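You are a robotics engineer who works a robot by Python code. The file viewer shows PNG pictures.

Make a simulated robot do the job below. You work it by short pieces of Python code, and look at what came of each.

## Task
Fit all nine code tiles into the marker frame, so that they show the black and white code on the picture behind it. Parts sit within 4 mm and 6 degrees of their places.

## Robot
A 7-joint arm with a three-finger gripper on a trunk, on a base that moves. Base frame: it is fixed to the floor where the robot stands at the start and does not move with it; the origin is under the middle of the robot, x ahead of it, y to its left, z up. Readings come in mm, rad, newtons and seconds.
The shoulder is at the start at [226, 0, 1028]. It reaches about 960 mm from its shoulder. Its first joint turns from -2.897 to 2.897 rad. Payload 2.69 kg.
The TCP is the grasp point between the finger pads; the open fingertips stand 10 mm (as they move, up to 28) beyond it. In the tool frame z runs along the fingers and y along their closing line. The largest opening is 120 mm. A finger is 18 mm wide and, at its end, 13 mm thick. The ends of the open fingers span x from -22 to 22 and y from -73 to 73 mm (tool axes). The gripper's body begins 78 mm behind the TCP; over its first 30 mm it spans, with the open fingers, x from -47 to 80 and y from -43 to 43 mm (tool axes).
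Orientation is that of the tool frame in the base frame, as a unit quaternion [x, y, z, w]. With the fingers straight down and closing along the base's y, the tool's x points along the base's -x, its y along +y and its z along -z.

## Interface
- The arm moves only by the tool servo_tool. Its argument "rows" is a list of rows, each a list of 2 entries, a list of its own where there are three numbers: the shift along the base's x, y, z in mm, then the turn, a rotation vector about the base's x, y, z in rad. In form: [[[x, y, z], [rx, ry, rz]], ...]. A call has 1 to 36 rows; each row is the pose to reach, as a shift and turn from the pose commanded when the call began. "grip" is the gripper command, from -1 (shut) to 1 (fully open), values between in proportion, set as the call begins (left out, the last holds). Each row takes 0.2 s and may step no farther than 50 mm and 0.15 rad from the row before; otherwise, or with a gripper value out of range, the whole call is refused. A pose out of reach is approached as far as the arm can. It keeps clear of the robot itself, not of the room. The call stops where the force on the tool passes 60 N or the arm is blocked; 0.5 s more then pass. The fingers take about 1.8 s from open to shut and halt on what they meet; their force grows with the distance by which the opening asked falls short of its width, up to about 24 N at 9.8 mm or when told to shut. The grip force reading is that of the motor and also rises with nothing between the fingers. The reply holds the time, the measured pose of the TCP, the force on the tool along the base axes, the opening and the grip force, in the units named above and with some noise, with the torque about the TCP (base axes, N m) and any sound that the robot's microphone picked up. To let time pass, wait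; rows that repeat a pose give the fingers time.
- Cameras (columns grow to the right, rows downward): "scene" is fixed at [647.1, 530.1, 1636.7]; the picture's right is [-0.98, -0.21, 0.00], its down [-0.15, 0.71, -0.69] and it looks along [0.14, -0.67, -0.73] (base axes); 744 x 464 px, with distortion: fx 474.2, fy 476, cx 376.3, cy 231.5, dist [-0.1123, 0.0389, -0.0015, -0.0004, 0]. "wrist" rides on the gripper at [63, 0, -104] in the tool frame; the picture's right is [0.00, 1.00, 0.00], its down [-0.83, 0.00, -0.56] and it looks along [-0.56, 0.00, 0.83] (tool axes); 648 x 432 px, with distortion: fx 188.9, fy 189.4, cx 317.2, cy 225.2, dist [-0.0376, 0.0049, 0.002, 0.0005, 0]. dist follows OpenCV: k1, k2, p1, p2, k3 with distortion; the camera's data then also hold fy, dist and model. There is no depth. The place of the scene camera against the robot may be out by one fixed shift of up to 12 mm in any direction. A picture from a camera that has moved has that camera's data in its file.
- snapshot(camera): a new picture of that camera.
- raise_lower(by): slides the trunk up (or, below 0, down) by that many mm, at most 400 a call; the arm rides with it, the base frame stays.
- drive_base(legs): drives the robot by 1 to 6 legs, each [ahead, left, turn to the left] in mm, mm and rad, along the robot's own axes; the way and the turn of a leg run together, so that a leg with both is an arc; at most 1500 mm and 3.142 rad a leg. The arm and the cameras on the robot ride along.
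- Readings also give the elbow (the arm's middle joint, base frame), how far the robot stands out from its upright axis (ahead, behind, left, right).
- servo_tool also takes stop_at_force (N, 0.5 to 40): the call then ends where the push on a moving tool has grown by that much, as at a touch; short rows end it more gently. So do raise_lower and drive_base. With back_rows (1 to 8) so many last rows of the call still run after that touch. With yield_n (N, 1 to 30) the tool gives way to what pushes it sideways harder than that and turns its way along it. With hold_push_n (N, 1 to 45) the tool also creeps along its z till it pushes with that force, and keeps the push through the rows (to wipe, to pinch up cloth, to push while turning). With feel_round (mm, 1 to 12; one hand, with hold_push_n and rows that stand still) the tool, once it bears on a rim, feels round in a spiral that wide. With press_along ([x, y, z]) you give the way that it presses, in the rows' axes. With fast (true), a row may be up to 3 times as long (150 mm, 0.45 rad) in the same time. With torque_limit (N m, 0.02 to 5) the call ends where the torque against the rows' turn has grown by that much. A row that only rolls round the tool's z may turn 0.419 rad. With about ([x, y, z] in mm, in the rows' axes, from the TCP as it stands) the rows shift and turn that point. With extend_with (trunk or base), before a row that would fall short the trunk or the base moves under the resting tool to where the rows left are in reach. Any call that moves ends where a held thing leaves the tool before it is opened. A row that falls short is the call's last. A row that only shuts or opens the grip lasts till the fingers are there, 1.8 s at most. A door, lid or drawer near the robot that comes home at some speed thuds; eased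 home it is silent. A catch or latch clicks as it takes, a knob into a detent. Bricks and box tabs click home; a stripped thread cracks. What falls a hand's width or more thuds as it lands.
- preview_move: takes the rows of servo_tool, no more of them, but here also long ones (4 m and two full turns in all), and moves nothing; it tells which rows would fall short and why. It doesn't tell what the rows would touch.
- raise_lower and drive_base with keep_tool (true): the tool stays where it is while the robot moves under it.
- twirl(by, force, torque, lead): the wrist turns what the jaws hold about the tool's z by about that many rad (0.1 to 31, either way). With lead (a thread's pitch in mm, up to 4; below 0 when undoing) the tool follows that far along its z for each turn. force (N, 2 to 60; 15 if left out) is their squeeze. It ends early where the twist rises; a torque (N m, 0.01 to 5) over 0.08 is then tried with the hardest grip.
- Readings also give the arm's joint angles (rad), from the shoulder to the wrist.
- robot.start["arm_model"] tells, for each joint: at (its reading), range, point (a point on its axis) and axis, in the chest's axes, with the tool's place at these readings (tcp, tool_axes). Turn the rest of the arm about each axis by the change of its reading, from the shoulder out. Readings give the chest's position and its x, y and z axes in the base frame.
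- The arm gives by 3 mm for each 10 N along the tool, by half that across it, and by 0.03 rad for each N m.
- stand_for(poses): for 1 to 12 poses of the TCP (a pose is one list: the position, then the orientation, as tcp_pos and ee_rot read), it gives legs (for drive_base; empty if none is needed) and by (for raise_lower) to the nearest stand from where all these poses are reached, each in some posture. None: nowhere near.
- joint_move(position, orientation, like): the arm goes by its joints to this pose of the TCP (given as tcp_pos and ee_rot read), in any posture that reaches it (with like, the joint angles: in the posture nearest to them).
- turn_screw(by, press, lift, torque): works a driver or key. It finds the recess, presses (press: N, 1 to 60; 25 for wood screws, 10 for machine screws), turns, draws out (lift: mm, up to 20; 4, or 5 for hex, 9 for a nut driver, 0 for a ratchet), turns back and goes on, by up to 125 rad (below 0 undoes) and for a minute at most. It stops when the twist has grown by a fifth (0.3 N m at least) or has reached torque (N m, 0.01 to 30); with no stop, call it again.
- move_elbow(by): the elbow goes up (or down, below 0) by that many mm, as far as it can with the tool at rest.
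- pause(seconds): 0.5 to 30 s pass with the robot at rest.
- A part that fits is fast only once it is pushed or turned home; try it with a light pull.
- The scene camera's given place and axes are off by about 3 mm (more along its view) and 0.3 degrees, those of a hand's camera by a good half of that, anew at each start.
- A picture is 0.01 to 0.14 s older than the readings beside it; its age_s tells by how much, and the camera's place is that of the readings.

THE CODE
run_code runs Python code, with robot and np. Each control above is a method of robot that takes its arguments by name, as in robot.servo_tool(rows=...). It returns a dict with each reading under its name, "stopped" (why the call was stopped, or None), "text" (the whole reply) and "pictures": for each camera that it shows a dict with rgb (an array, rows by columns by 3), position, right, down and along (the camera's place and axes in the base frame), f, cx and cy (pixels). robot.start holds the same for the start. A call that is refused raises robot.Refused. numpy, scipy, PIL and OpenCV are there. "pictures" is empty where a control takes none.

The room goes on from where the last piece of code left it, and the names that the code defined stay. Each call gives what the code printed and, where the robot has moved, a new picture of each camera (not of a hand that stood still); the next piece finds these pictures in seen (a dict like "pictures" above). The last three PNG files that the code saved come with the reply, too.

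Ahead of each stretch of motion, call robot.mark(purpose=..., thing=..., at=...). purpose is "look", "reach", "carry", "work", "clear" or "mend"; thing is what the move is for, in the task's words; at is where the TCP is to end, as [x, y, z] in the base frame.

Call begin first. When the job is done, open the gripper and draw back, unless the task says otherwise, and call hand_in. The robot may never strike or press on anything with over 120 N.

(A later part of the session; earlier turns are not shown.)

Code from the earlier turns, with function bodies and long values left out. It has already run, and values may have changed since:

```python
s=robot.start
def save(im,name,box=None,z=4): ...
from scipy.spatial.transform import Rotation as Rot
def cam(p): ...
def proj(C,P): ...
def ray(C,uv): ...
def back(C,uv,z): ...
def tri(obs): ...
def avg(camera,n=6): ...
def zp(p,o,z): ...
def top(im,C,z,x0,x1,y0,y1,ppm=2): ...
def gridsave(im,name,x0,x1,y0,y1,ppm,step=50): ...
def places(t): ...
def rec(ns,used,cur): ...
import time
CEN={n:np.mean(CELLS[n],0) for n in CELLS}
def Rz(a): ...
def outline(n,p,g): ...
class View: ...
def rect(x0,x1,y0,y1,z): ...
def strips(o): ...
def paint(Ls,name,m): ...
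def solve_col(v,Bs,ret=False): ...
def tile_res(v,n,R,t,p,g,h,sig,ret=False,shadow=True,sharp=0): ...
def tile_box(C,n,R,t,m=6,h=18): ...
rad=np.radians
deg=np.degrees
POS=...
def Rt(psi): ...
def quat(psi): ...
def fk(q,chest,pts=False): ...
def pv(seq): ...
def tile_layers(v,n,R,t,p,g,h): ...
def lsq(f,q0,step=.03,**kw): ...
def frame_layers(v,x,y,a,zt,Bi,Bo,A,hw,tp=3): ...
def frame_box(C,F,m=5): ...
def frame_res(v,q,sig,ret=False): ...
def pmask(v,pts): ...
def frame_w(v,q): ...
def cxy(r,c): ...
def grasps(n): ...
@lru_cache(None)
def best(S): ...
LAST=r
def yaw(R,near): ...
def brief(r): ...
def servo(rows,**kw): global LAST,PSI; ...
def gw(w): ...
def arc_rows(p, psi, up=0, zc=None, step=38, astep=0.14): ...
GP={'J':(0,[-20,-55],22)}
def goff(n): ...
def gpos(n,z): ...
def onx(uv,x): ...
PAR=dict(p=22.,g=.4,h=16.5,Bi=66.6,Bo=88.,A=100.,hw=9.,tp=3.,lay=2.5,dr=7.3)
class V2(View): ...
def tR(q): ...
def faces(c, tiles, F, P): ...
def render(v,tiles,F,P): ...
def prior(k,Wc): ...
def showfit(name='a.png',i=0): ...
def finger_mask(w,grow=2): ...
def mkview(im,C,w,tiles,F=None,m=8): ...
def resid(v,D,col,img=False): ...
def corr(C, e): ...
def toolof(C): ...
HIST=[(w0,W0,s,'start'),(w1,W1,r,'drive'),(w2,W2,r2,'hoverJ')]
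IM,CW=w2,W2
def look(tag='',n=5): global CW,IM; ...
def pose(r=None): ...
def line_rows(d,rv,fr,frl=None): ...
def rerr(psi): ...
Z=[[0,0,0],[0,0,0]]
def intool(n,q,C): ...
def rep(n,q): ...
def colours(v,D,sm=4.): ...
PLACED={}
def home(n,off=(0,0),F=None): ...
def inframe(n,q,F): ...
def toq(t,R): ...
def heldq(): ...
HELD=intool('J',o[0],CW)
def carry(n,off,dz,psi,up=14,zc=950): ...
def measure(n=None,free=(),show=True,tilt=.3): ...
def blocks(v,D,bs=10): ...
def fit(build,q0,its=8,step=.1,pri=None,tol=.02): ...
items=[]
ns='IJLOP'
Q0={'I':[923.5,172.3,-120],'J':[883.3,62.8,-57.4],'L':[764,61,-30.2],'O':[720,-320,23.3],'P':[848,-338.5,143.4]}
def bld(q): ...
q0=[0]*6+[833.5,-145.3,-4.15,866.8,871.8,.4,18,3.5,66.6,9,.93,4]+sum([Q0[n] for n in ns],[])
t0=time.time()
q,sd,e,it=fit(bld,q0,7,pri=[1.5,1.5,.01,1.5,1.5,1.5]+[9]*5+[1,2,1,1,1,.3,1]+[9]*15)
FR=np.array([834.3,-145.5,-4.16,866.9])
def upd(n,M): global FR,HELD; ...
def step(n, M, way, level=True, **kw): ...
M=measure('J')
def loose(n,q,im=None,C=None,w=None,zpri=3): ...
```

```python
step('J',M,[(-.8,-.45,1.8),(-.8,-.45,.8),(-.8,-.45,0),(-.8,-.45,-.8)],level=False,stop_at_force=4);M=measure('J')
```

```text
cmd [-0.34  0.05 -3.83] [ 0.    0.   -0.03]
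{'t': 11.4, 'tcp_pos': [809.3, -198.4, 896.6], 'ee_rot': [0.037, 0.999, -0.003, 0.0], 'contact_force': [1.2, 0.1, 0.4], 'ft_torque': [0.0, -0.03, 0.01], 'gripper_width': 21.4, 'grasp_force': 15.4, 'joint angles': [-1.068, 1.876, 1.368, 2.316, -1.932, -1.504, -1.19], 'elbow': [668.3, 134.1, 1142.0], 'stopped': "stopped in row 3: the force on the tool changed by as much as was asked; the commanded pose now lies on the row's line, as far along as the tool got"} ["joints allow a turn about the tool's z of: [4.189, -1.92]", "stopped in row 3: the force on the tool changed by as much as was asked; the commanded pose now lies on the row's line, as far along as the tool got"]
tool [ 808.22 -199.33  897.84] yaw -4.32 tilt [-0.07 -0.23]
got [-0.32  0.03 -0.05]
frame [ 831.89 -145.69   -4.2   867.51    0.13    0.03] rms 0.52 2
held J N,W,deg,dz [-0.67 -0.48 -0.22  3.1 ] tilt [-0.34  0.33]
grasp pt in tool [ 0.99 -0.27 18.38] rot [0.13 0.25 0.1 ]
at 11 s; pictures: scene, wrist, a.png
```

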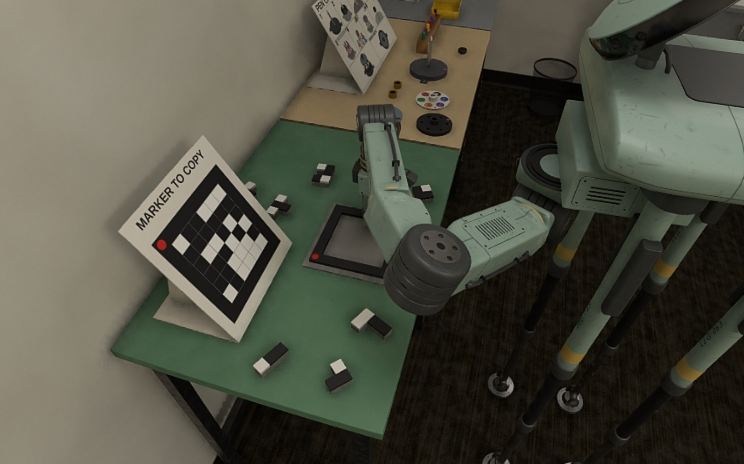

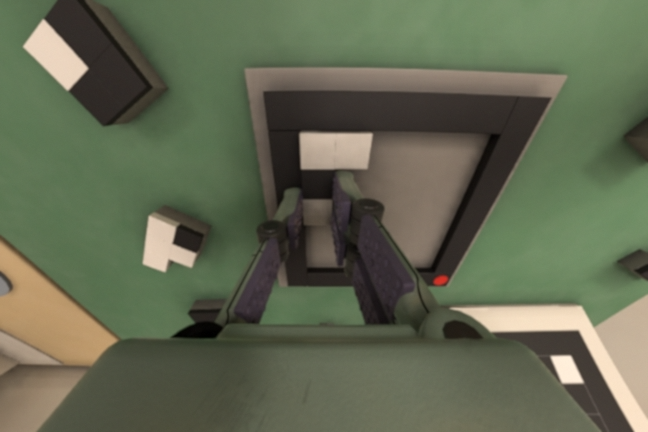

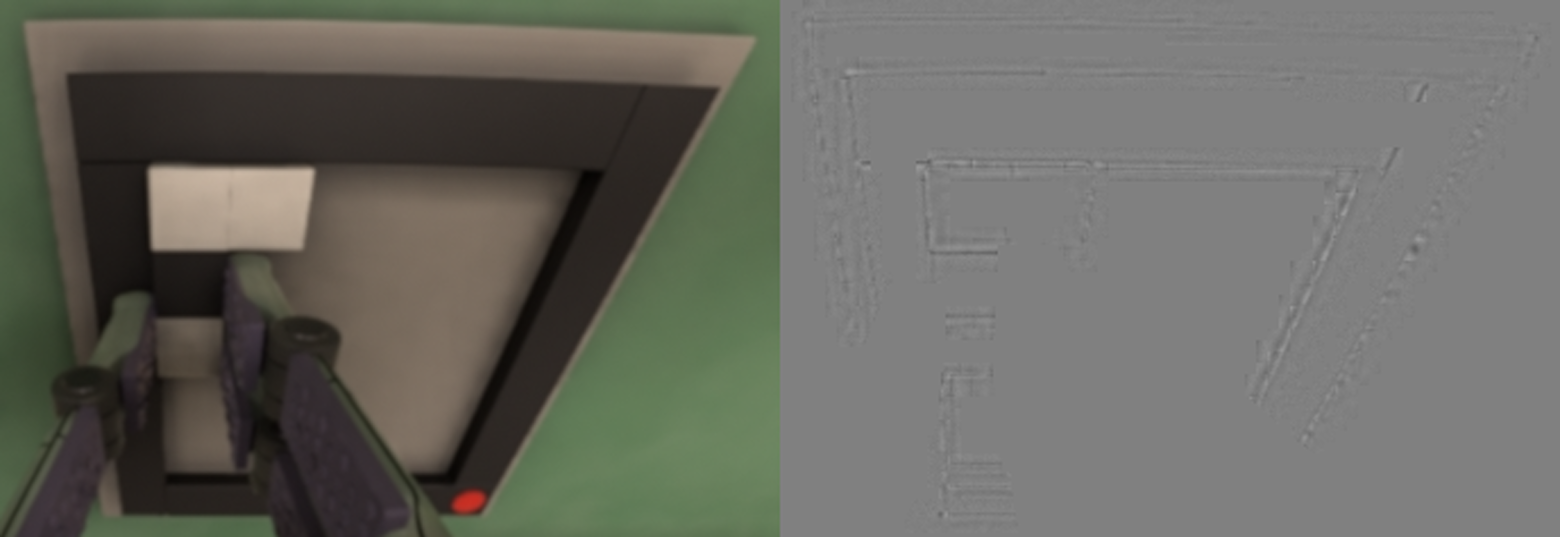

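```python
PAR.update(h=20.6,hw=8.8,tp=6,lay=5.5);UP=11.8
def home(n,off=(0,0),F=None):
    F=FR if F is None else F
    return np.array([F[0],F[1],F[3]+UP])+Rz(rad(F[2]))@np.r_[cxy(*CEN[n])+off,0]
def inframe(n,q,F):
    R=tR(F);d=R.T@(np.array([q[0],q[1],q[3]])-[F[0],F[1],F[3]]);return np.r_[d[:2]-cxy(*CEN[n]),(q[2]-F[2]+180)%360-180,d[2]-UP]
PLACED['J']=M['d'][:3].copy();FR0=np.array([833.2,-145.5,-4.17,867.1]);FR=FR0.copy()
def release(n,w):
    robot.mark(purpose='clear',thing='code tile (%s shape)'%n,at=(pose()[0]+[0,0,25]).tolist())
    servo([Z],grip=gw(w));look('rel'+n);M=measure(None,free=list(PLACED))
    for m in PLACED: PLACED[m]=M[m]
    return M
def sweep(p,psi,up,zc,**kw):
    rows=arc_rows(p,psi,up,zc);da=rows[-1][1][2]
    e=Rot.from_matrix(Rt(psi)@(Rz(da)@pose()[1]).T).as_rotvec()
    for i,rw in enumerate(rows):
        a=rw[1][2];rw[1]=(Rot.from_rotvec(e*(i+1)/len(rows))*Rot.from_rotvec(rw[1])).as_rotvec()
        if abs(rw[1][2]-a)>1: m=np.linalg.norm(rw[1]);rw[1]=rw[1]*(m-2*np.pi)/m
        rw[1]=rw[1].tolist()
    tx=robot.preview_move(rows=rows)['text']
    if 'every row' not in tx: raise Exception(tx)
    servo(rows,**kw)
def reach(n,psi,extra=16,z=928,zc=955):
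    robot.mark(purpose='reach',thing='code tile (%s shape)'%n,at=gpos(n,890).tolist())
    sweep(gpos(n,z),rad(psi),18,zc,grip=gw(GP[n][2]+extra));look('over'+n)
def locate(n):
    q=[POS[n][0],POS[n][1],deg(POS[n][2]),872.3]
    for i in range(2): o=loose(n,q,zpri=1);q=o[0]
    print(n,*o);rep(n,q);POS[n]=[q[0],q[1],rad(q[2])];showfit('b.png');return q
M=release('J',34)
GP['L']=(0,[20.5,-55],22);POS['L']=[764,60.7,rad(-30.2)]
reach('L',-30.2);q=locate('L')
```

```text
{'t': 11.9, 'tcp_pos': [808.7, -197.5, 897.0], 'ee_rot': [0.037, 0.999, -0.003, 0.0], 'contact_force': [-0.8, 0.2, 0.4], 'ft_torque': [0.01, 0.01, -0.02], 'gripper_width': 33.9, 'grasp_force': 0.0, 'joint angles': [-1.07, 1.876, 1.367, 2.318, -1.932, -1.504, -1.194], 'elbow': [668.3, 134.1, 1142.0], 'stopped': None} ['mean force: [-0.07, 0.06, -0.08]', "joints allow a turn about the tool's z of: [4.189, -1.92]"]
tool [ 808.65 -198.82  897.82] yaw -4.29 tilt [-0.   -0.24]
frame [ 833.41 -144.9    -4.18  867.44    0.08    0.03] rms 0.52 3
   J [-0.74 -0.59  0.01] sd [0.04 0.04 0.05]
{'t': 14.5, 'tcp_pos': [746.0, 65.3, 926.8], 'ee_rot': [0.259, 0.966, -0.003, -0.001], 'contact_force': [0.4, -0.2, -0.4], 'ft_torque': [-0.01, 0.0, -0.01], 'gripper_width': 38.1, 'grasp_force': 0.0, 'joint angles': [-1.833, 1.742, 1.241, 2.264, -1.92, -1.707, 0.042], 'elbow': [413.9, 200.2, 1101.6], 'stopped': None} ["joints allow a turn about the tool's z of: [2.967, -1.222]"]
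tool [746.15  67.05 927.85] yaw -30.09 tilt [-0.01 -0.29]
L [764.08  61.75 -30.67 874.08] [0.09 0.07 0.09 0.19] 0.43 1
grasp pt in tool [ 0.01 -0.67 53.77] rot [-0.25  0.13  0.58]
at 15 s; pictures: scene, wrist, a.png, b.png
```

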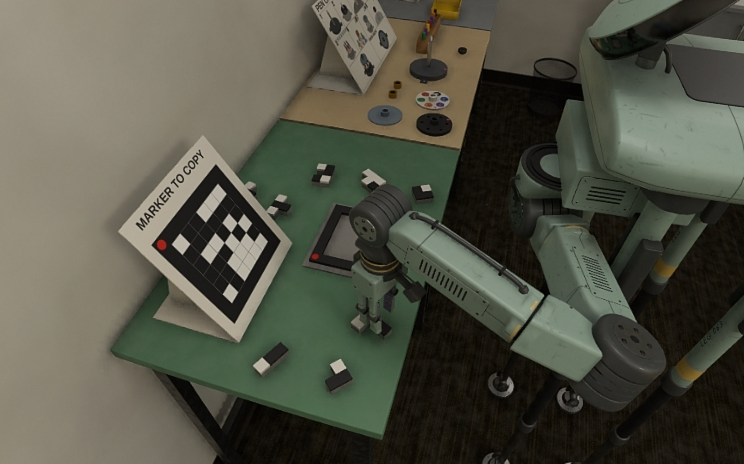

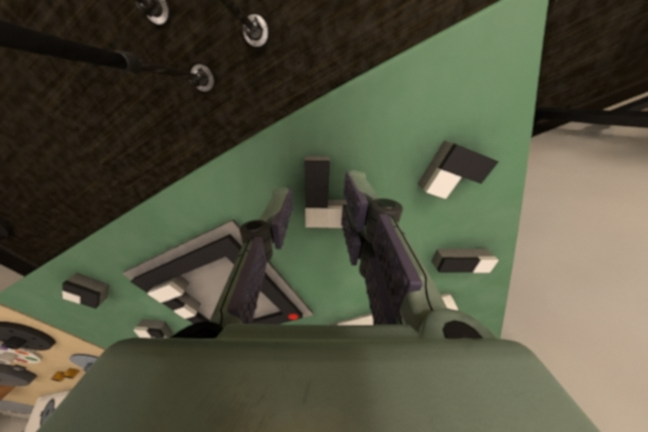

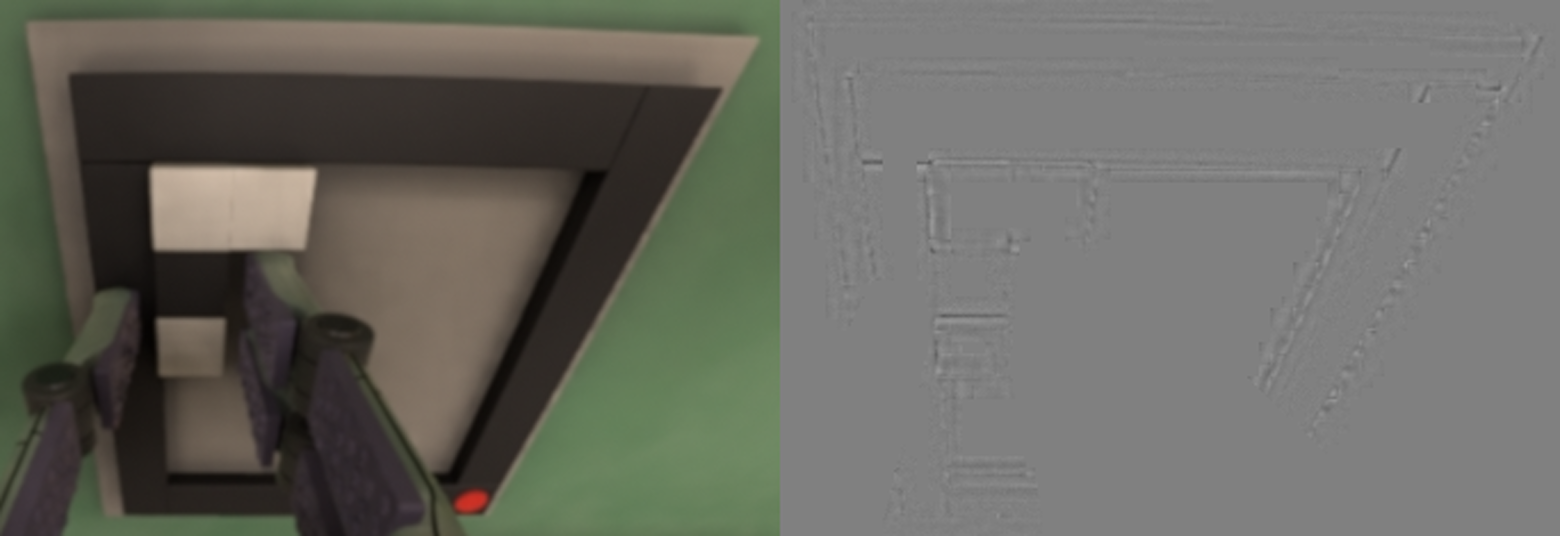

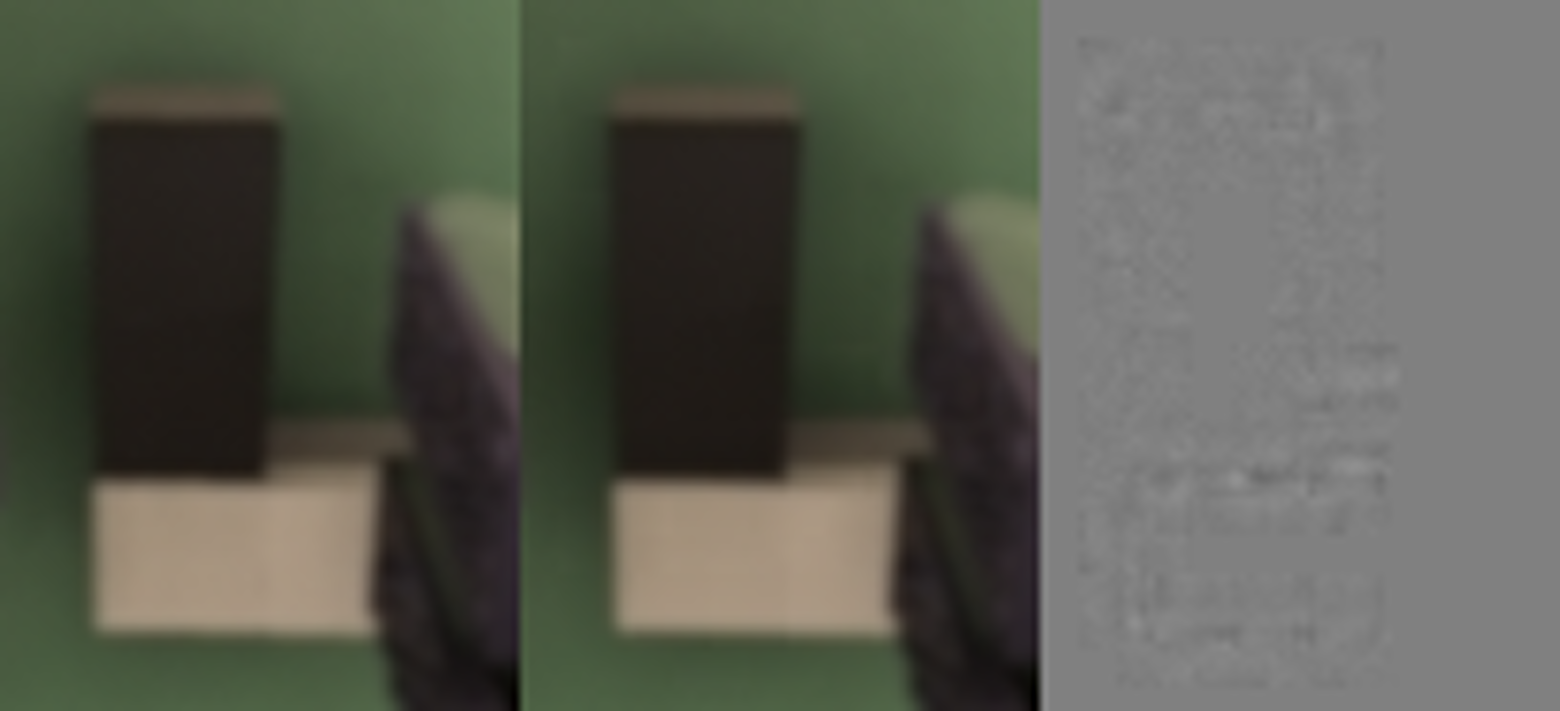

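```python
def locate(n,z=872.7):
    q=[POS[n][0],POS[n][1],deg(POS[n][2]),z]
    for i in range(2): o=loose(n,[*q[:3],z],zpri=.4);q=o[0]
    print(n,*o);rep(n,q);POS[n]=[q[0],q[1],rad(q[2])];showfit('b.png');return q
def descend(n,q,depth=18.0):
    d=gpos(n,q[3]+depth)-pose()[0]+pose()[1]@[0,.25,0];rv=rerr(POS[n][2]+rad(GP[n][0]));rv[:2]*=.6
    servo(line_rows(d,rv,[.25,.6,.85,1,1],[.5,1,1,1,1]));look('at'+n);return locate(n)
def grip(n,q,tolx=1.6):
    global HELD
    t,R=intool(n,q,CW);e=t+R@goff(n)
    assert abs(e[0])<tolx and abs(e[1])<2.5 and 16.5<e[2]<20 and abs(LAST['contact_force'][2])<2.5,e
    servo([Z],grip=gw(GP[n][2]-8));look('grip'+n);q=locate(n);HELD=intool(n,q,CW);return q
q=locate('L');q=descend('L',q);q=grip('L',q)
```

```text
L [764.22  61.66 -30.7  873.78] [0.09 0.06 0.09 0.18] 0.43 3
grasp pt in tool [-0.15 -0.67 54.07] rot [-0.25  0.13  0.61]
{'t': 15.9, 'tcp_pos': [744.6, 64.6, 890.5], 'ee_rot': [0.263, 0.965, 0.002, -0.003], 'contact_force': [-0.2, 0.0, 0.6], 'ft_torque': [0.04, -0.02, 0.01], 'gripper_width': 38.1, 'grasp_force': 0.0, 'joint angles': [-1.831, 1.696, 1.321, 2.307, -1.829, -1.676, 0.03], 'elbow': [415.4, 205.9, 1082.7], 'stopped': None} ["joints allow a turn about the tool's z of: [2.967, -1.92]"]
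tool [745.79  65.92 892.12] yaw -30.48 tilt [-0.2   0.35]
L [764.15  62.1  -30.44 873.61] [0.07 0.05 0.08 0.12] 0.41 3
grasp pt in tool [ 0.12  0.45 18.52] rot [ 0.2  -0.35 -0.04]
{'t': 17.2, 'tcp_pos': [744.6, 64.4, 890.6], 'ee_rot': [0.263, 0.965, 0.005, 0.001], 'contact_force': [0.1, 0.0, 0.1], 'ft_torque': [-0.01, 0.0, 0.02], 'gripper_width': 21.6, 'grasp_force': 14.2, 'joint angles': [-1.84, 1.707, 1.323, 2.313, -1.829, -1.658, 0.033], 'elbow': [414.1, 205.4, 1088.4], 'stopped': None} ['mean force: [0.16, -0.14, -0.09]', "joints allow a turn about the tool's z of: [2.967, -1.92]"]
tool [745.36  64.28 890.49] yaw -30.49 tilt [0.28 0.33]
L [763.23  59.96 -30.83 872.05] [0.08 0.08 0.12 0.15] 0.45 2
grasp pt in tool [ 0.47 -0.19 18.44] rot [0.43 0.08 0.34]
at 17 s; pictures: scene, wrist, b.png
```

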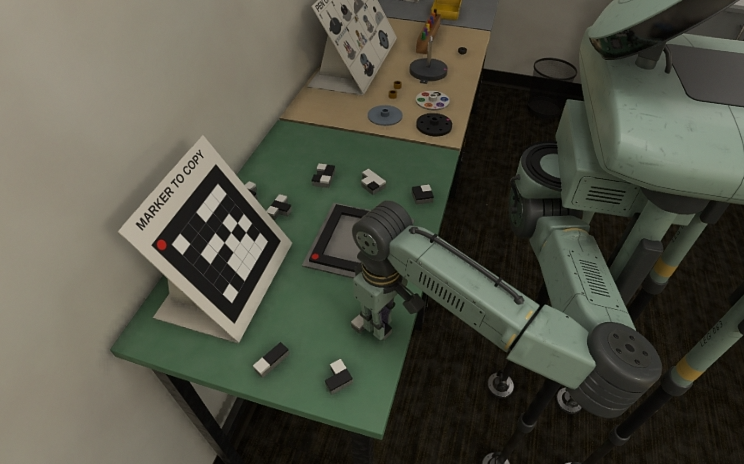

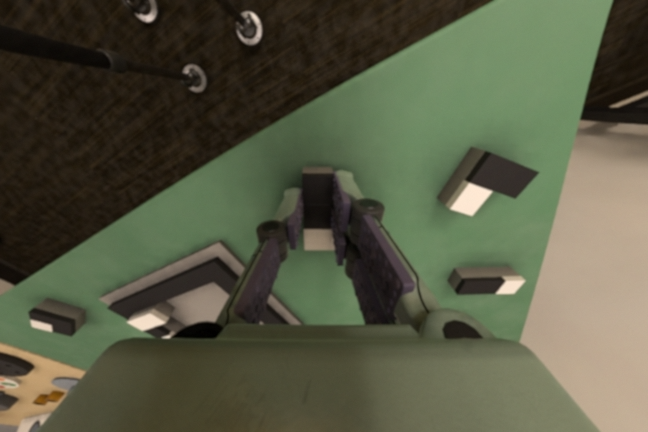

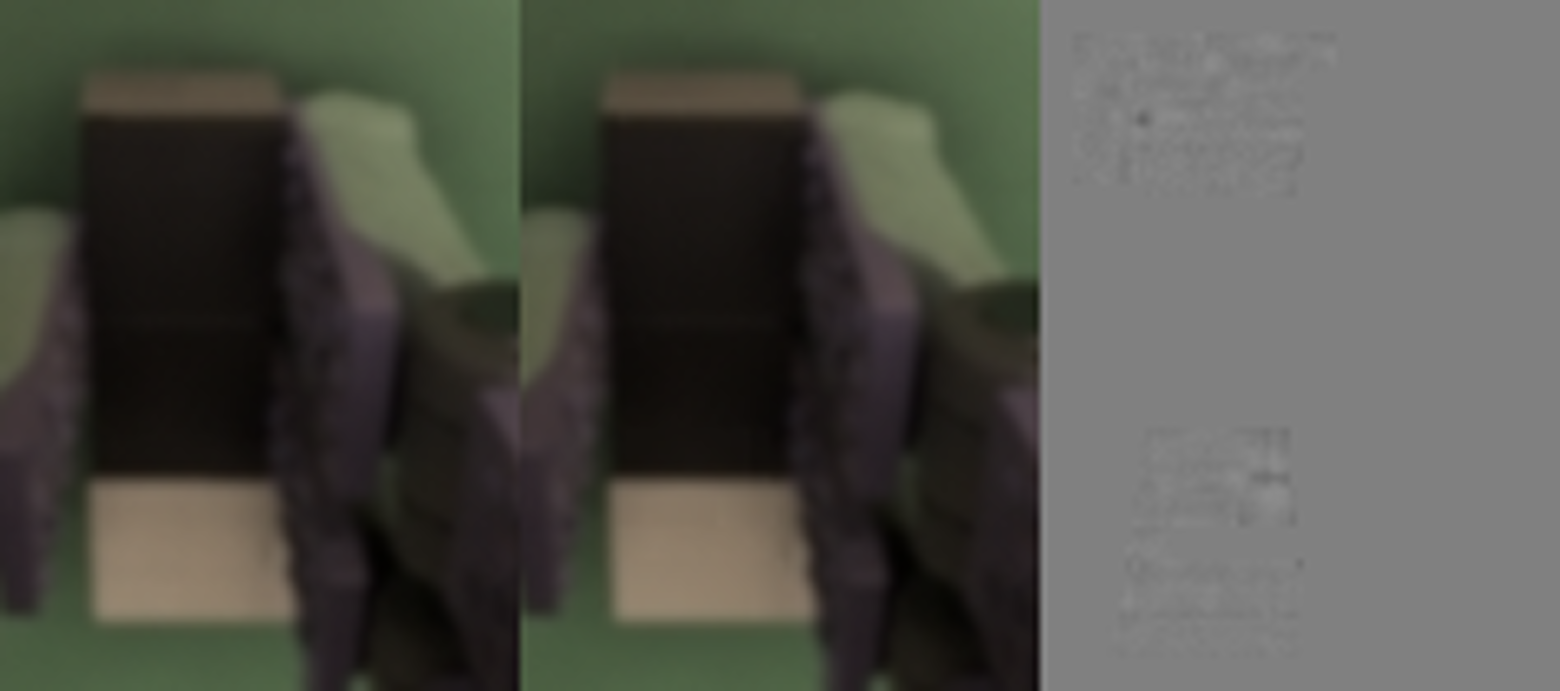

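```python
def carry(n,off,psi,dz=26,up=14,zc=955):
    global FR
    FR=FR0.copy();psi=rad(psi);p=home(n,off)+[0,0,dz]-Rt(psi)@HELD[0]
    robot.mark(purpose='carry',thing='code tile (%s shape)'%n,at=(home(n)-Rt(psi)@HELD[0]).tolist())
    sweep(p,psi,up,zc);look('hover'+n);return measure(n)
def measure(n=None,free=(),show=True,tilt=.2):
    ns=list(free)
    q0=list(FR)+[.08,.04];pri=[3,3,1,2,.15,.15]
    if n: q0+=list(heldq());pri+=[.5,.5,.4,.3,tilt,tilt]
    k=len(q0)
    for m in ns: q0+=list(PLACED[m][:3]);pri+=[1,1,1]
    def sc_(q):
        F=q[:6];R=tR(F);o=np.array([F[0],F[1],F[3]]);tl={}
        for m,d in PLACED.items():
            if m in ns: i=k+3*ns.index(m);d=q[i:i+3]
            tl[m]=toq(o+R@np.r_[cxy(*CEN[m])+d[:2],UP],R@Rz(rad(d[2])))
        if n: tl[n]=q[6:12]
        return tl,F
    q0=np.array(q0);v=mkview(IM,CW,LAST['gripper_width'],*sc_(q0))
    q0[:4]=fit(lambda q:[(v,CW,*sc_(np.r_[q,q0[4:]]),PAR)],q0[:4],25,pri=pri[:4],tol=.05)[0]
    q,sd,e,it=fit(lambda q:[(v,CW,*sc_(q),PAR)],q0,8,pri=pri,tol=.03)
    print('frame',q[:6],'rms',e,it);out={'F':q[:6]}
    for i,m in enumerate(ns): out[m]=q[k+3*i:k+3*i+3];print('  ',m,out[m],'sd',sd[k+3*i:k+3*i+3])
    if n: out['q']=q[6:12];out['d']=inframe(n,q[6:12],q[:6]);print('held',n,'N,W,deg,dz',out['d'],'tilt',q[10:12]);rep(n,q[6:12])
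    if show:
        v,m=fit.last[0];save(np.hstack([v.im*1.3,128+4*(v.im-m)*v.w[...,None]]),'a.png',z=min(600/v.im.shape[1],3))
    return out
M=carry('L',(-.2,2),-3.9)
```

```text
{'t': 19.8, 'tcp_pos': [849.7, -200.6, 924.5], 'ee_rot': [0.036, 0.999, -0.001, -0.001], 'contact_force': [0.0, 0.4, -0.9], 'ft_torque': [0.0, 0.04, 0.02], 'gripper_width': 21.6, 'grasp_force': 14.6, 'joint angles': [-1.007, 1.878, 1.344, 2.166, -1.951, -1.58, -1.124], 'elbow': [688.2, 122.1, 1145.2], 'stopped': None} ["joints allow a turn about the tool's z of: [4.189, -1.92]"]
tool [ 848.61 -200.13  924.03] yaw -4.03 tilt [ 0.02 -0.13]
frame [ 832.52 -144.87   -4.03  866.47    0.01    0.08] rms 0.59 2
held L N,W,deg,dz [-1.1   0.8  -0.37 27.65] tilt [-0.61  0.03]
grasp pt in tool [ 0.53 -0.05 18.11] rot [0.48 0.02 0.37]
at 20 s; pictures: scene, wrist, a.png
```

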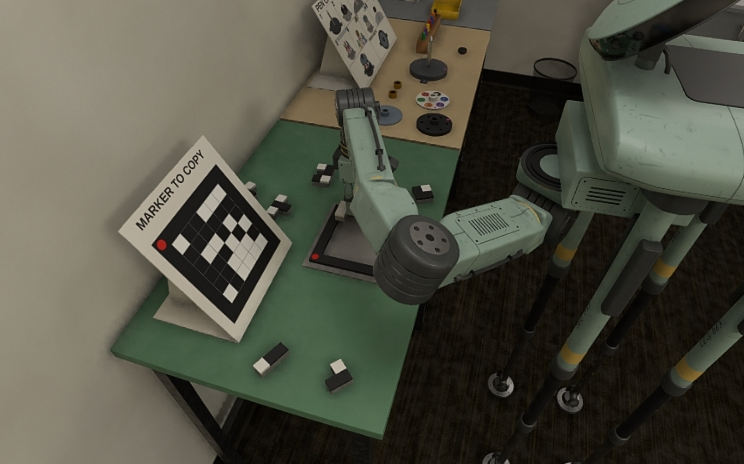

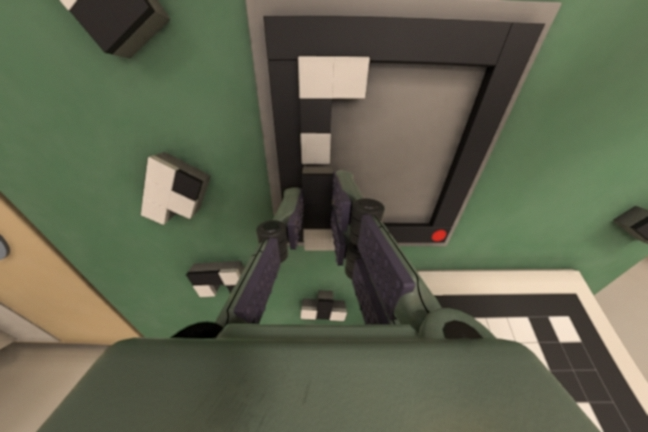

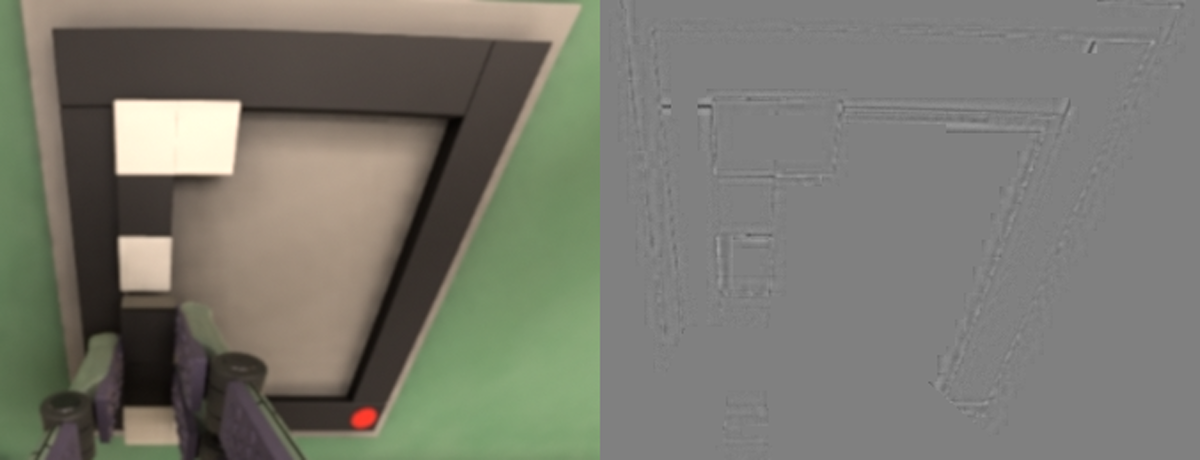

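```python
def step(n,M,way,level=.6,dyaw=0,**kw):
    upd(n,M);RF=Rz(rad(M['F'][2]));d=M['d']
    rv=Rot.from_matrix(tR(M['F'])@tR(M['q']).T).as_rotvec();rv[:2]*=level;rv[2]+=rad(dyaw)
    t,R=pose();lever=np.cross(rv,R@HELD[0])
    rows=[[RF@np.array([w[0]-d[0],w[1]-d[1],w[2]-d[3]])-lever,rv] for w in way]
    print('cmd',rows[-1][0],deg(rv));servo(rows,**kw);look('step'+n);return measure(n)
def brief(r): print({k:r.get(k) for k in ['t','tcp_pos','contact_force','ft_torque','gripper_width','grasp_force','elbow','stopped']},[l for l in r['text'].split('\n') if l.split(':')[0] not in s and not l.startswith(('joints allow','stopped'))])
M=step('L',M,[(.1,.7,25),(.2,.6,20),(.2,.4,15),(.2,.3,12),(.2,.3,12)])
```

```text
cmd [  1.3   -0.82 -15.67] [0.37 0.03 0.37]
{'t': 21.1, 'tcp_pos': [851.3, -202.5, 908.6], 'contact_force': [0.4, -0.4, 0.4], 'ft_torque': [0.0, 0.02, -0.05], 'gripper_width': 21.6, 'grasp_force': 14.5, 'elbow': [691.7, 121.1, 1137.6], 'stopped': None} []
tool [ 851.5  -199.93  908.96] yaw -3.54 tilt [-0.11  0.29]
frame [ 833.36 -143.82   -4.04  867.49    0.07    0.13] rms 0.64 1
held L N,W,deg,dz [ 1.01  0.43  0.22 11.46] tilt [-0.24  0.3 ]
grasp pt in tool [ 0.42 -0.06 18.25] rot [0.54 0.15 0.28]
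at 21 s; pictures: scene, wrist, a.png
```

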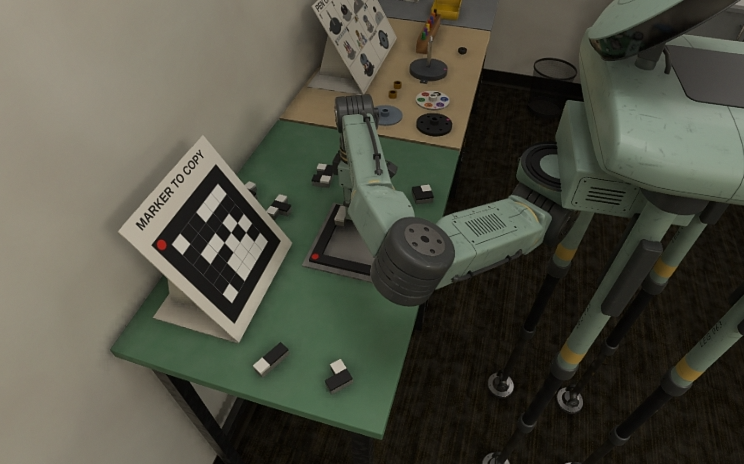

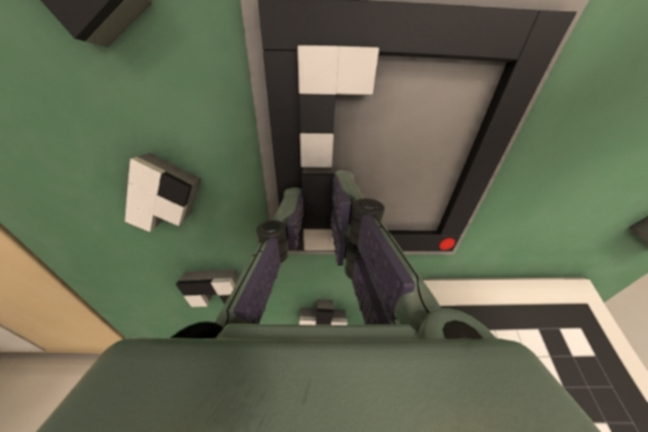

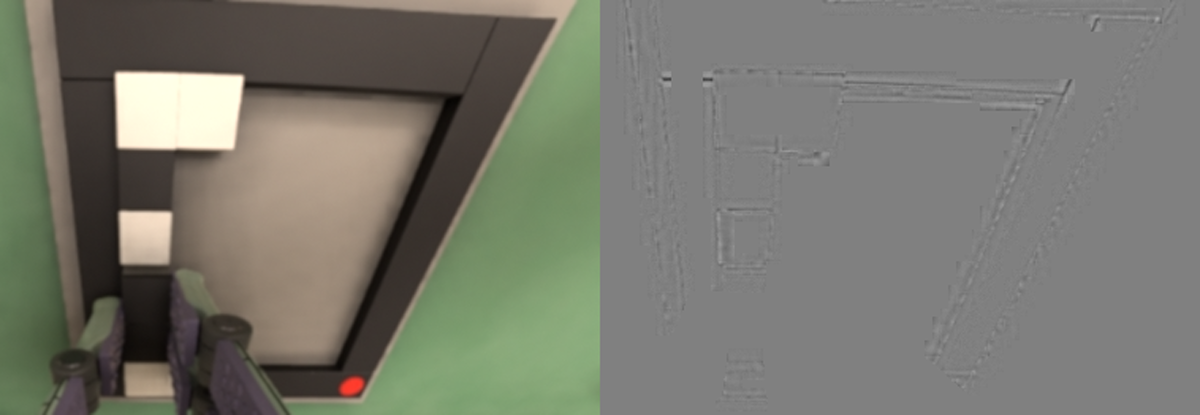

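```python
M=step('L',M,[(.1,.2,10.5),(.1,0,7),(.5,-.5,4),(.7,-.8,1.5),(.7,-.8,.1),(.7,-.8,.1)],level=0,stop_at_force=6)
```

```text
cmd [ -0.41  -1.13 -11.36] [ 0.   -0.   -0.22]
{'t': 22.5, 'tcp_pos': [851.0, -202.2, 896.5], 'contact_force': [-3.2, -1.0, 2.2], 'ft_torque': [0.03, 0.0, 0.04], 'gripper_width': 21.6, 'grasp_force': 14.3, 'elbow': [694.2, 122.6, 1130.8], 'stopped': None} []
tool [ 850.55 -200.99  896.33] yaw -3.97 tilt [-0.23  0.3 ]
frame [ 833.13 -144.34   -3.99  865.67    0.09    0.16] rms 0.67 5
held L N,W,deg,dz [ 0.4  -0.35 -0.3   0.48] tilt [-0.28  0.53]
grasp pt in tool [ 0.33 -0.06 18.36] rot [0.6  0.25 0.32]
at 23 s; pictures: scene, wrist, a.png
```

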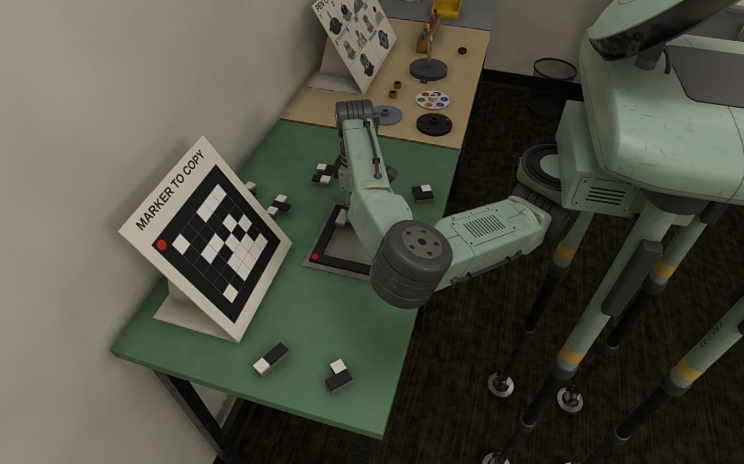

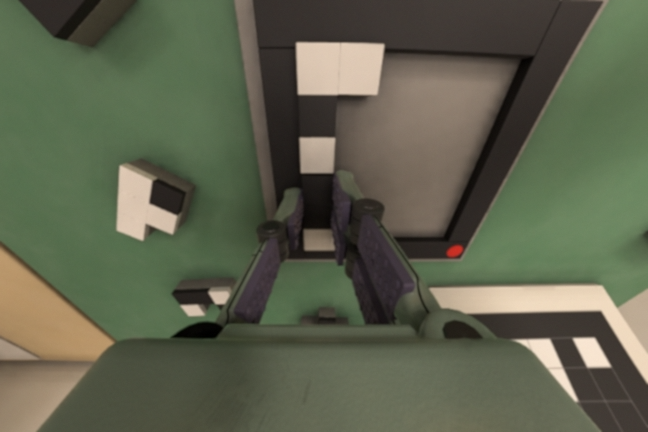

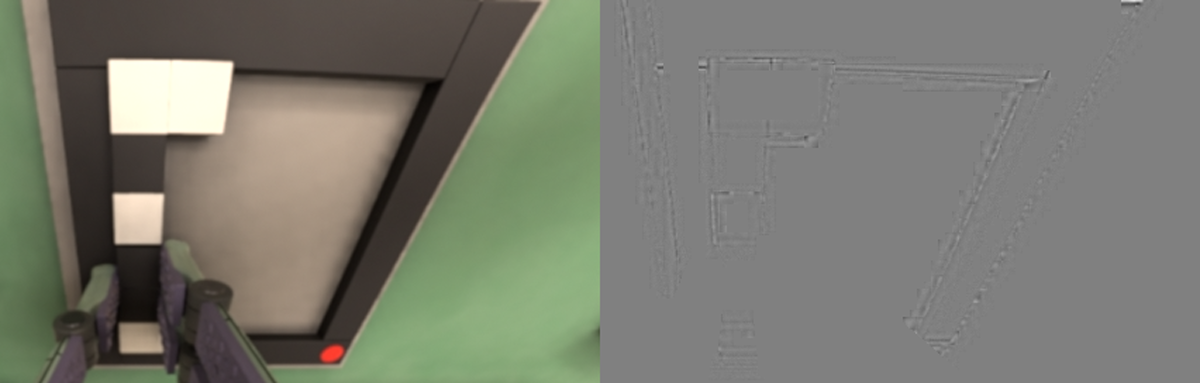

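```python
PLACED['L']=M['d'][:3].copy();upd('L',M);M=release('L',34)
GP['P']=(-90,[-33,-11.5],66);POS['P']=[848,-339.3,rad(143.6)]
reach('P',53.6);q=locate('P')
```

```text
{'t': 23.7, 'tcp_pos': [850.8, -202.2, 896.4], 'contact_force': [0.2, -0.2, -0.2], 'ft_torque': [0.02, 0.02, -0.02], 'gripper_width': 33.8, 'grasp_force': 0.2, 'elbow': [694.2, 122.6, 1130.8], 'stopped': None} ['mean force: [0.06, 0.46, 0.25]']
tool [ 851.09 -201.54  897.17] yaw -4.03 tilt [-0.1   0.36]
frame [ 833.65 -144.99   -4.09  866.74    0.17    0.09] rms 0.6 3
   J [-0.44 -0.53 -0.04] sd [0.04 0.04 0.04]
   L [ 0.56 -0.15 -0.16] sd [0.06 0.06 0.11]
{'t': 26.2, 'tcp_pos': [846.6, -348.6, 927.3], 'contact_force': [-0.1, -0.1, 0.5], 'ft_torque': [0.01, 0.0, 0.02], 'gripper_width': 82.1, 'grasp_force': 0.2, 'elbow': [780.3, 7.8, 1157.3], 'stopped': None} []
tool [ 848.26 -348.86  926.99] yaw 53.62 tilt [-0.02 -0.11]
P [ 849.59 -339.15  143.8   872.25] [0.04 0.05 0.06 0.13] 0.49 2
grasp pt in tool [-0.42  0.31 54.74] rot [-0.05 -0.1  -0.18]
at 26 s; pictures: scene, wrist, a.png, b.png
```

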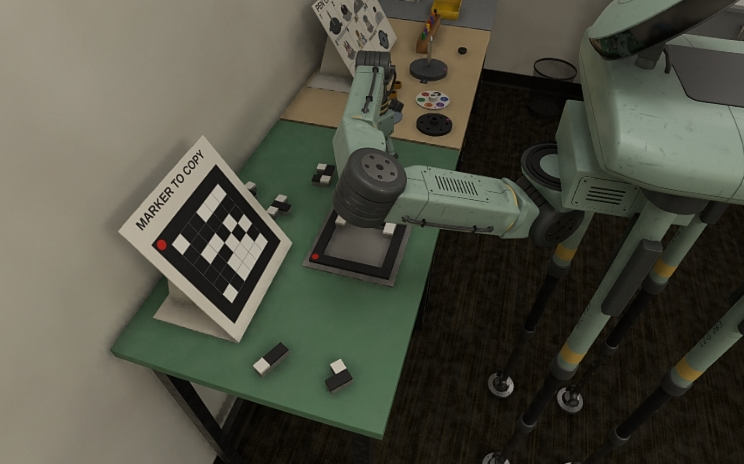

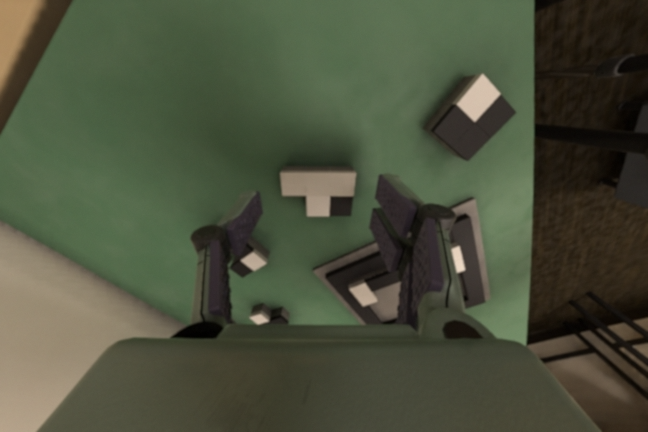

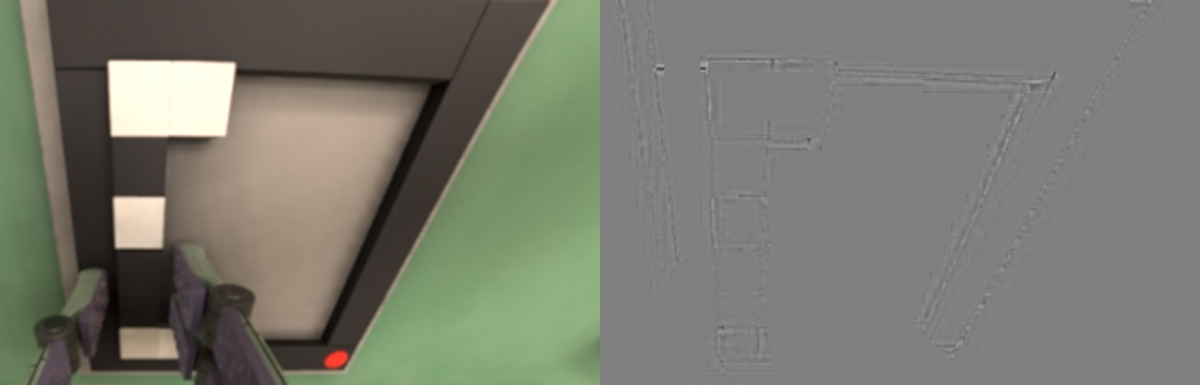

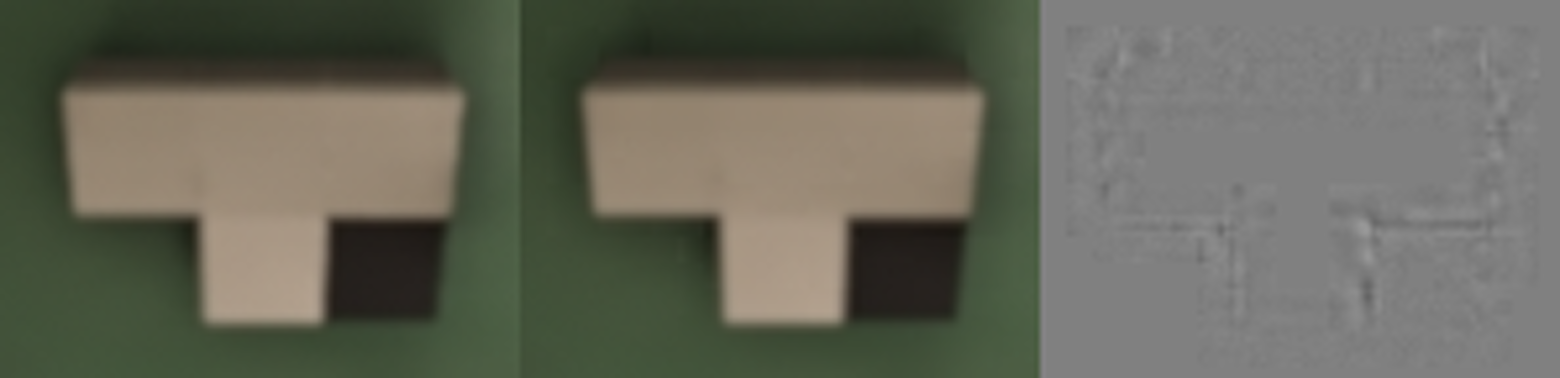

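```python
def grip(n,q,tolx=1.6,depth=18):
    global HELD
    t,R=intool(n,q,CW);e=t+R@goff(n)
    assert abs(e[0])<tolx and abs(e[1])<2.5 and abs(e[2]-depth)<1.5 and abs(LAST['contact_force'][2])<2.5,e
    servo([Z],grip=gw(GP[n][2]-8));look('grip'+n);q=locate(n);HELD=intool(n,q,CW)
    assert abs(LAST['gripper_width']-GP[n][2]+.6)<1.5 and LAST['grasp_force']>8
    return q
PLACED['J']=np.array([-.6,-.55,0]);PLACED['L']=np.array([.55,-.25,-.15])
q=descend('P',q,16.8);q=grip('P',q,depth=16.8);M=carry('P',(1.5,2),-94)
```

```text
{'t': 27.4, 'tcp_pos': [847.6, -347.2, 890.1], 'contact_force': [-0.2, -0.9, -0.5], 'ft_torque': [0.02, 0.0, -0.04], 'gripper_width': 82.1, 'grasp_force': 0.0, 'elbow': [783.2, 7.6, 1136.2], 'stopped': None} []
tool [ 847.53 -347.72  889.72] yaw 53.53 tilt [ 0.02 -0.33]
P [ 849.06 -338.44  144.03  872.68] [0.03 0.04 0.05 0.08] 0.56 1
grasp pt in tool [-0.19 -0.12 17.05] rot [-0.21 -0.25 -0.5 ]
{'t': 28.2, 'tcp_pos': [847.5, -347.3, 890.0], 'contact_force': [-0.6, -0.2, 0.6], 'ft_torque': [0.01, 0.01, -0.02], 'gripper_width': 65.2, 'grasp_force': 17.0, 'elbow': [783.2, 7.6, 1136.2], 'stopped': None} ['mean force: [-0.18, -0.22, -0.19]']
tool [ 847.36 -348.44  888.65] yaw 53.99 tilt [-0.01 -0.28]
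P [ 849.03 -339.28  143.79  872.3 ] [0.05 0.06 0.07 0.12] 0.53 2
grasp pt in tool [-0.14 -0.29 16.35] rot [-0.16 -0.23  0.2 ]
{'t': 32.9, 'tcp_pos': [801.0, -151.8, 922.4], 'contact_force': [-0.5, 0.7, -0.6], 'ft_torque': [-0.03, 0.02, 0.0], 'gripper_width': 65.2, 'grasp_force': 13.9, 'elbow': [641.1, 165.0, 1089.1], 'stopped': None} []
tool [ 801.26 -150.88  921.91] yaw -93.96 tilt [-0.11 -0.28]
frame [ 833.05 -144.49   -4.15  865.89    0.09   -0.17] rms 0.52 3
held P N,W,deg,dz [ 1.48  2.46  0.07 27.66] tilt [-0.91 -0.05]
grasp pt in tool [-0.36 -0.37 16.81] rot [-0.2  -0.61  0.11]
at 33 s; pictures: scene, wrist, b.png, a.png
```

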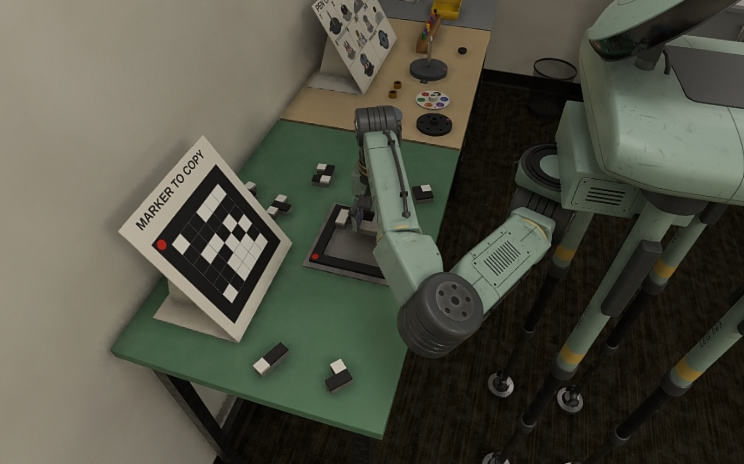

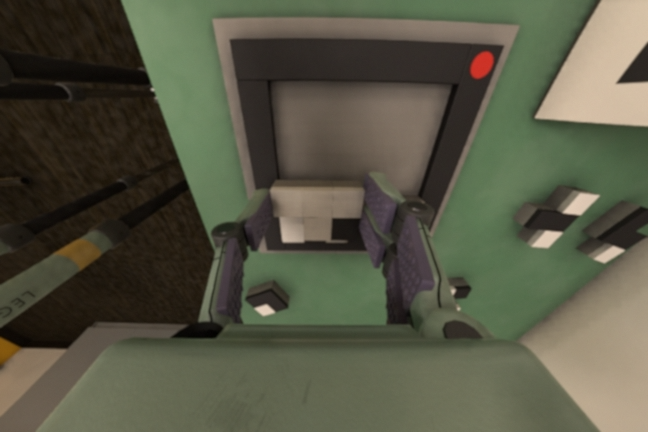

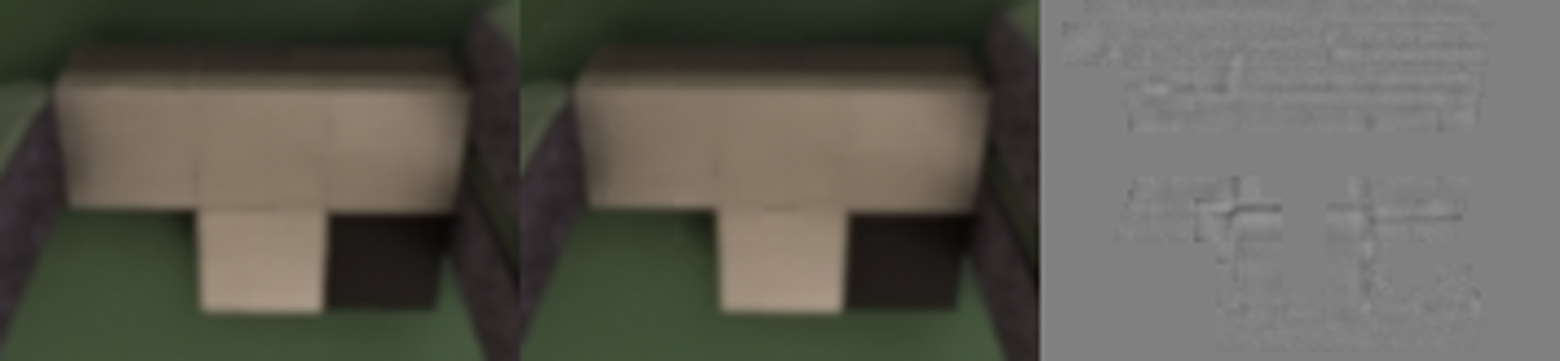

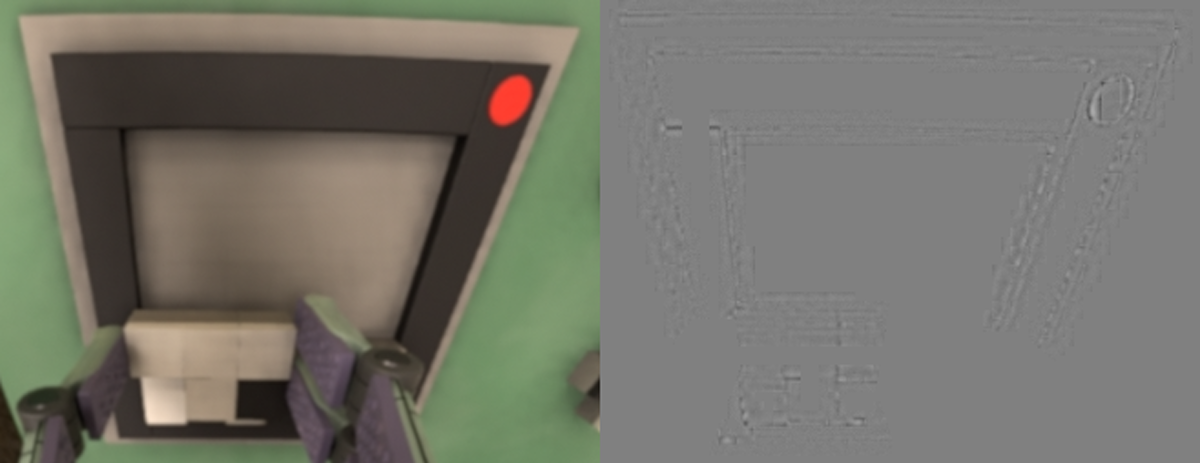

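```python
M=step('P',M,[(1.4,1.8,22),(1.2,1.4,14),(.9,.8,7),(.3,0,3.5),(.3,0,3.5)])
if abs(M['d'][3]-3.5)<2 and np.linalg.norm(LAST['contact_force'])<4:
    M=step('P',M,[(-.5,-.9,2),(-.8,-1.2,1.2),(-.8,-1.2,.1),(-.8,-1.2,.1)],level=0,stop_at_force=6)
```

```text
cmd [ -1.36  -2.53 -24.08] [ 0.6  -0.07 -0.07]
{'t': 33.9, 'tcp_pos': [799.5, -154.1, 899.3], 'contact_force': [1.2, 0.8, -0.9], 'ft_torque': [-0.04, 0.02, 0.01], 'gripper_width': 65.2, 'grasp_force': 14.4, 'elbow': [646.5, 171.0, 1076.7], 'stopped': None} []
tool [ 800.41 -152.48  898.79] yaw -94.37 tilt [-0.17  0.2 ]
frame [ 833.95 -144.18   -4.09  866.81    0.14   -0.14] rms 0.61 2
held P N,W,deg,dz [-0.25  0.57 -0.61  3.55] tilt [-0.41 -0.03]
grasp pt in tool [-0.31 -0.28 16.81] rot [-0.25 -0.59  0.33]
cmd [-0.77 -1.76 -3.45] [ 0.   -0.    0.61]
{'t': 34.9, 'tcp_pos': [799.7, -154.9, 894.5], 'contact_force': [-0.3, 3.7, 1.3], 'ft_torque': [0.05, 0.03, -0.13], 'gripper_width': 65.2, 'grasp_force': 14.4, 'elbow': [645.7, 169.1, 1076.2], 'stopped': None} []
tool [ 799.11 -154.63  896.  ] yaw -93.67 tilt [0.01 0.37]
frame [ 833.05 -144.87   -4.06  867.32    0.1    -0.18] rms 0.62 2
held P N,W,deg,dz [-0.45 -0.94  0.26  0.09] tilt [-0.22 -0.12]
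grasp pt in tool [-0.45 -0.35 16.96] rot [-0.15 -0.58  0.13]
at 35 s; pictures: scene, wrist, a.png
```

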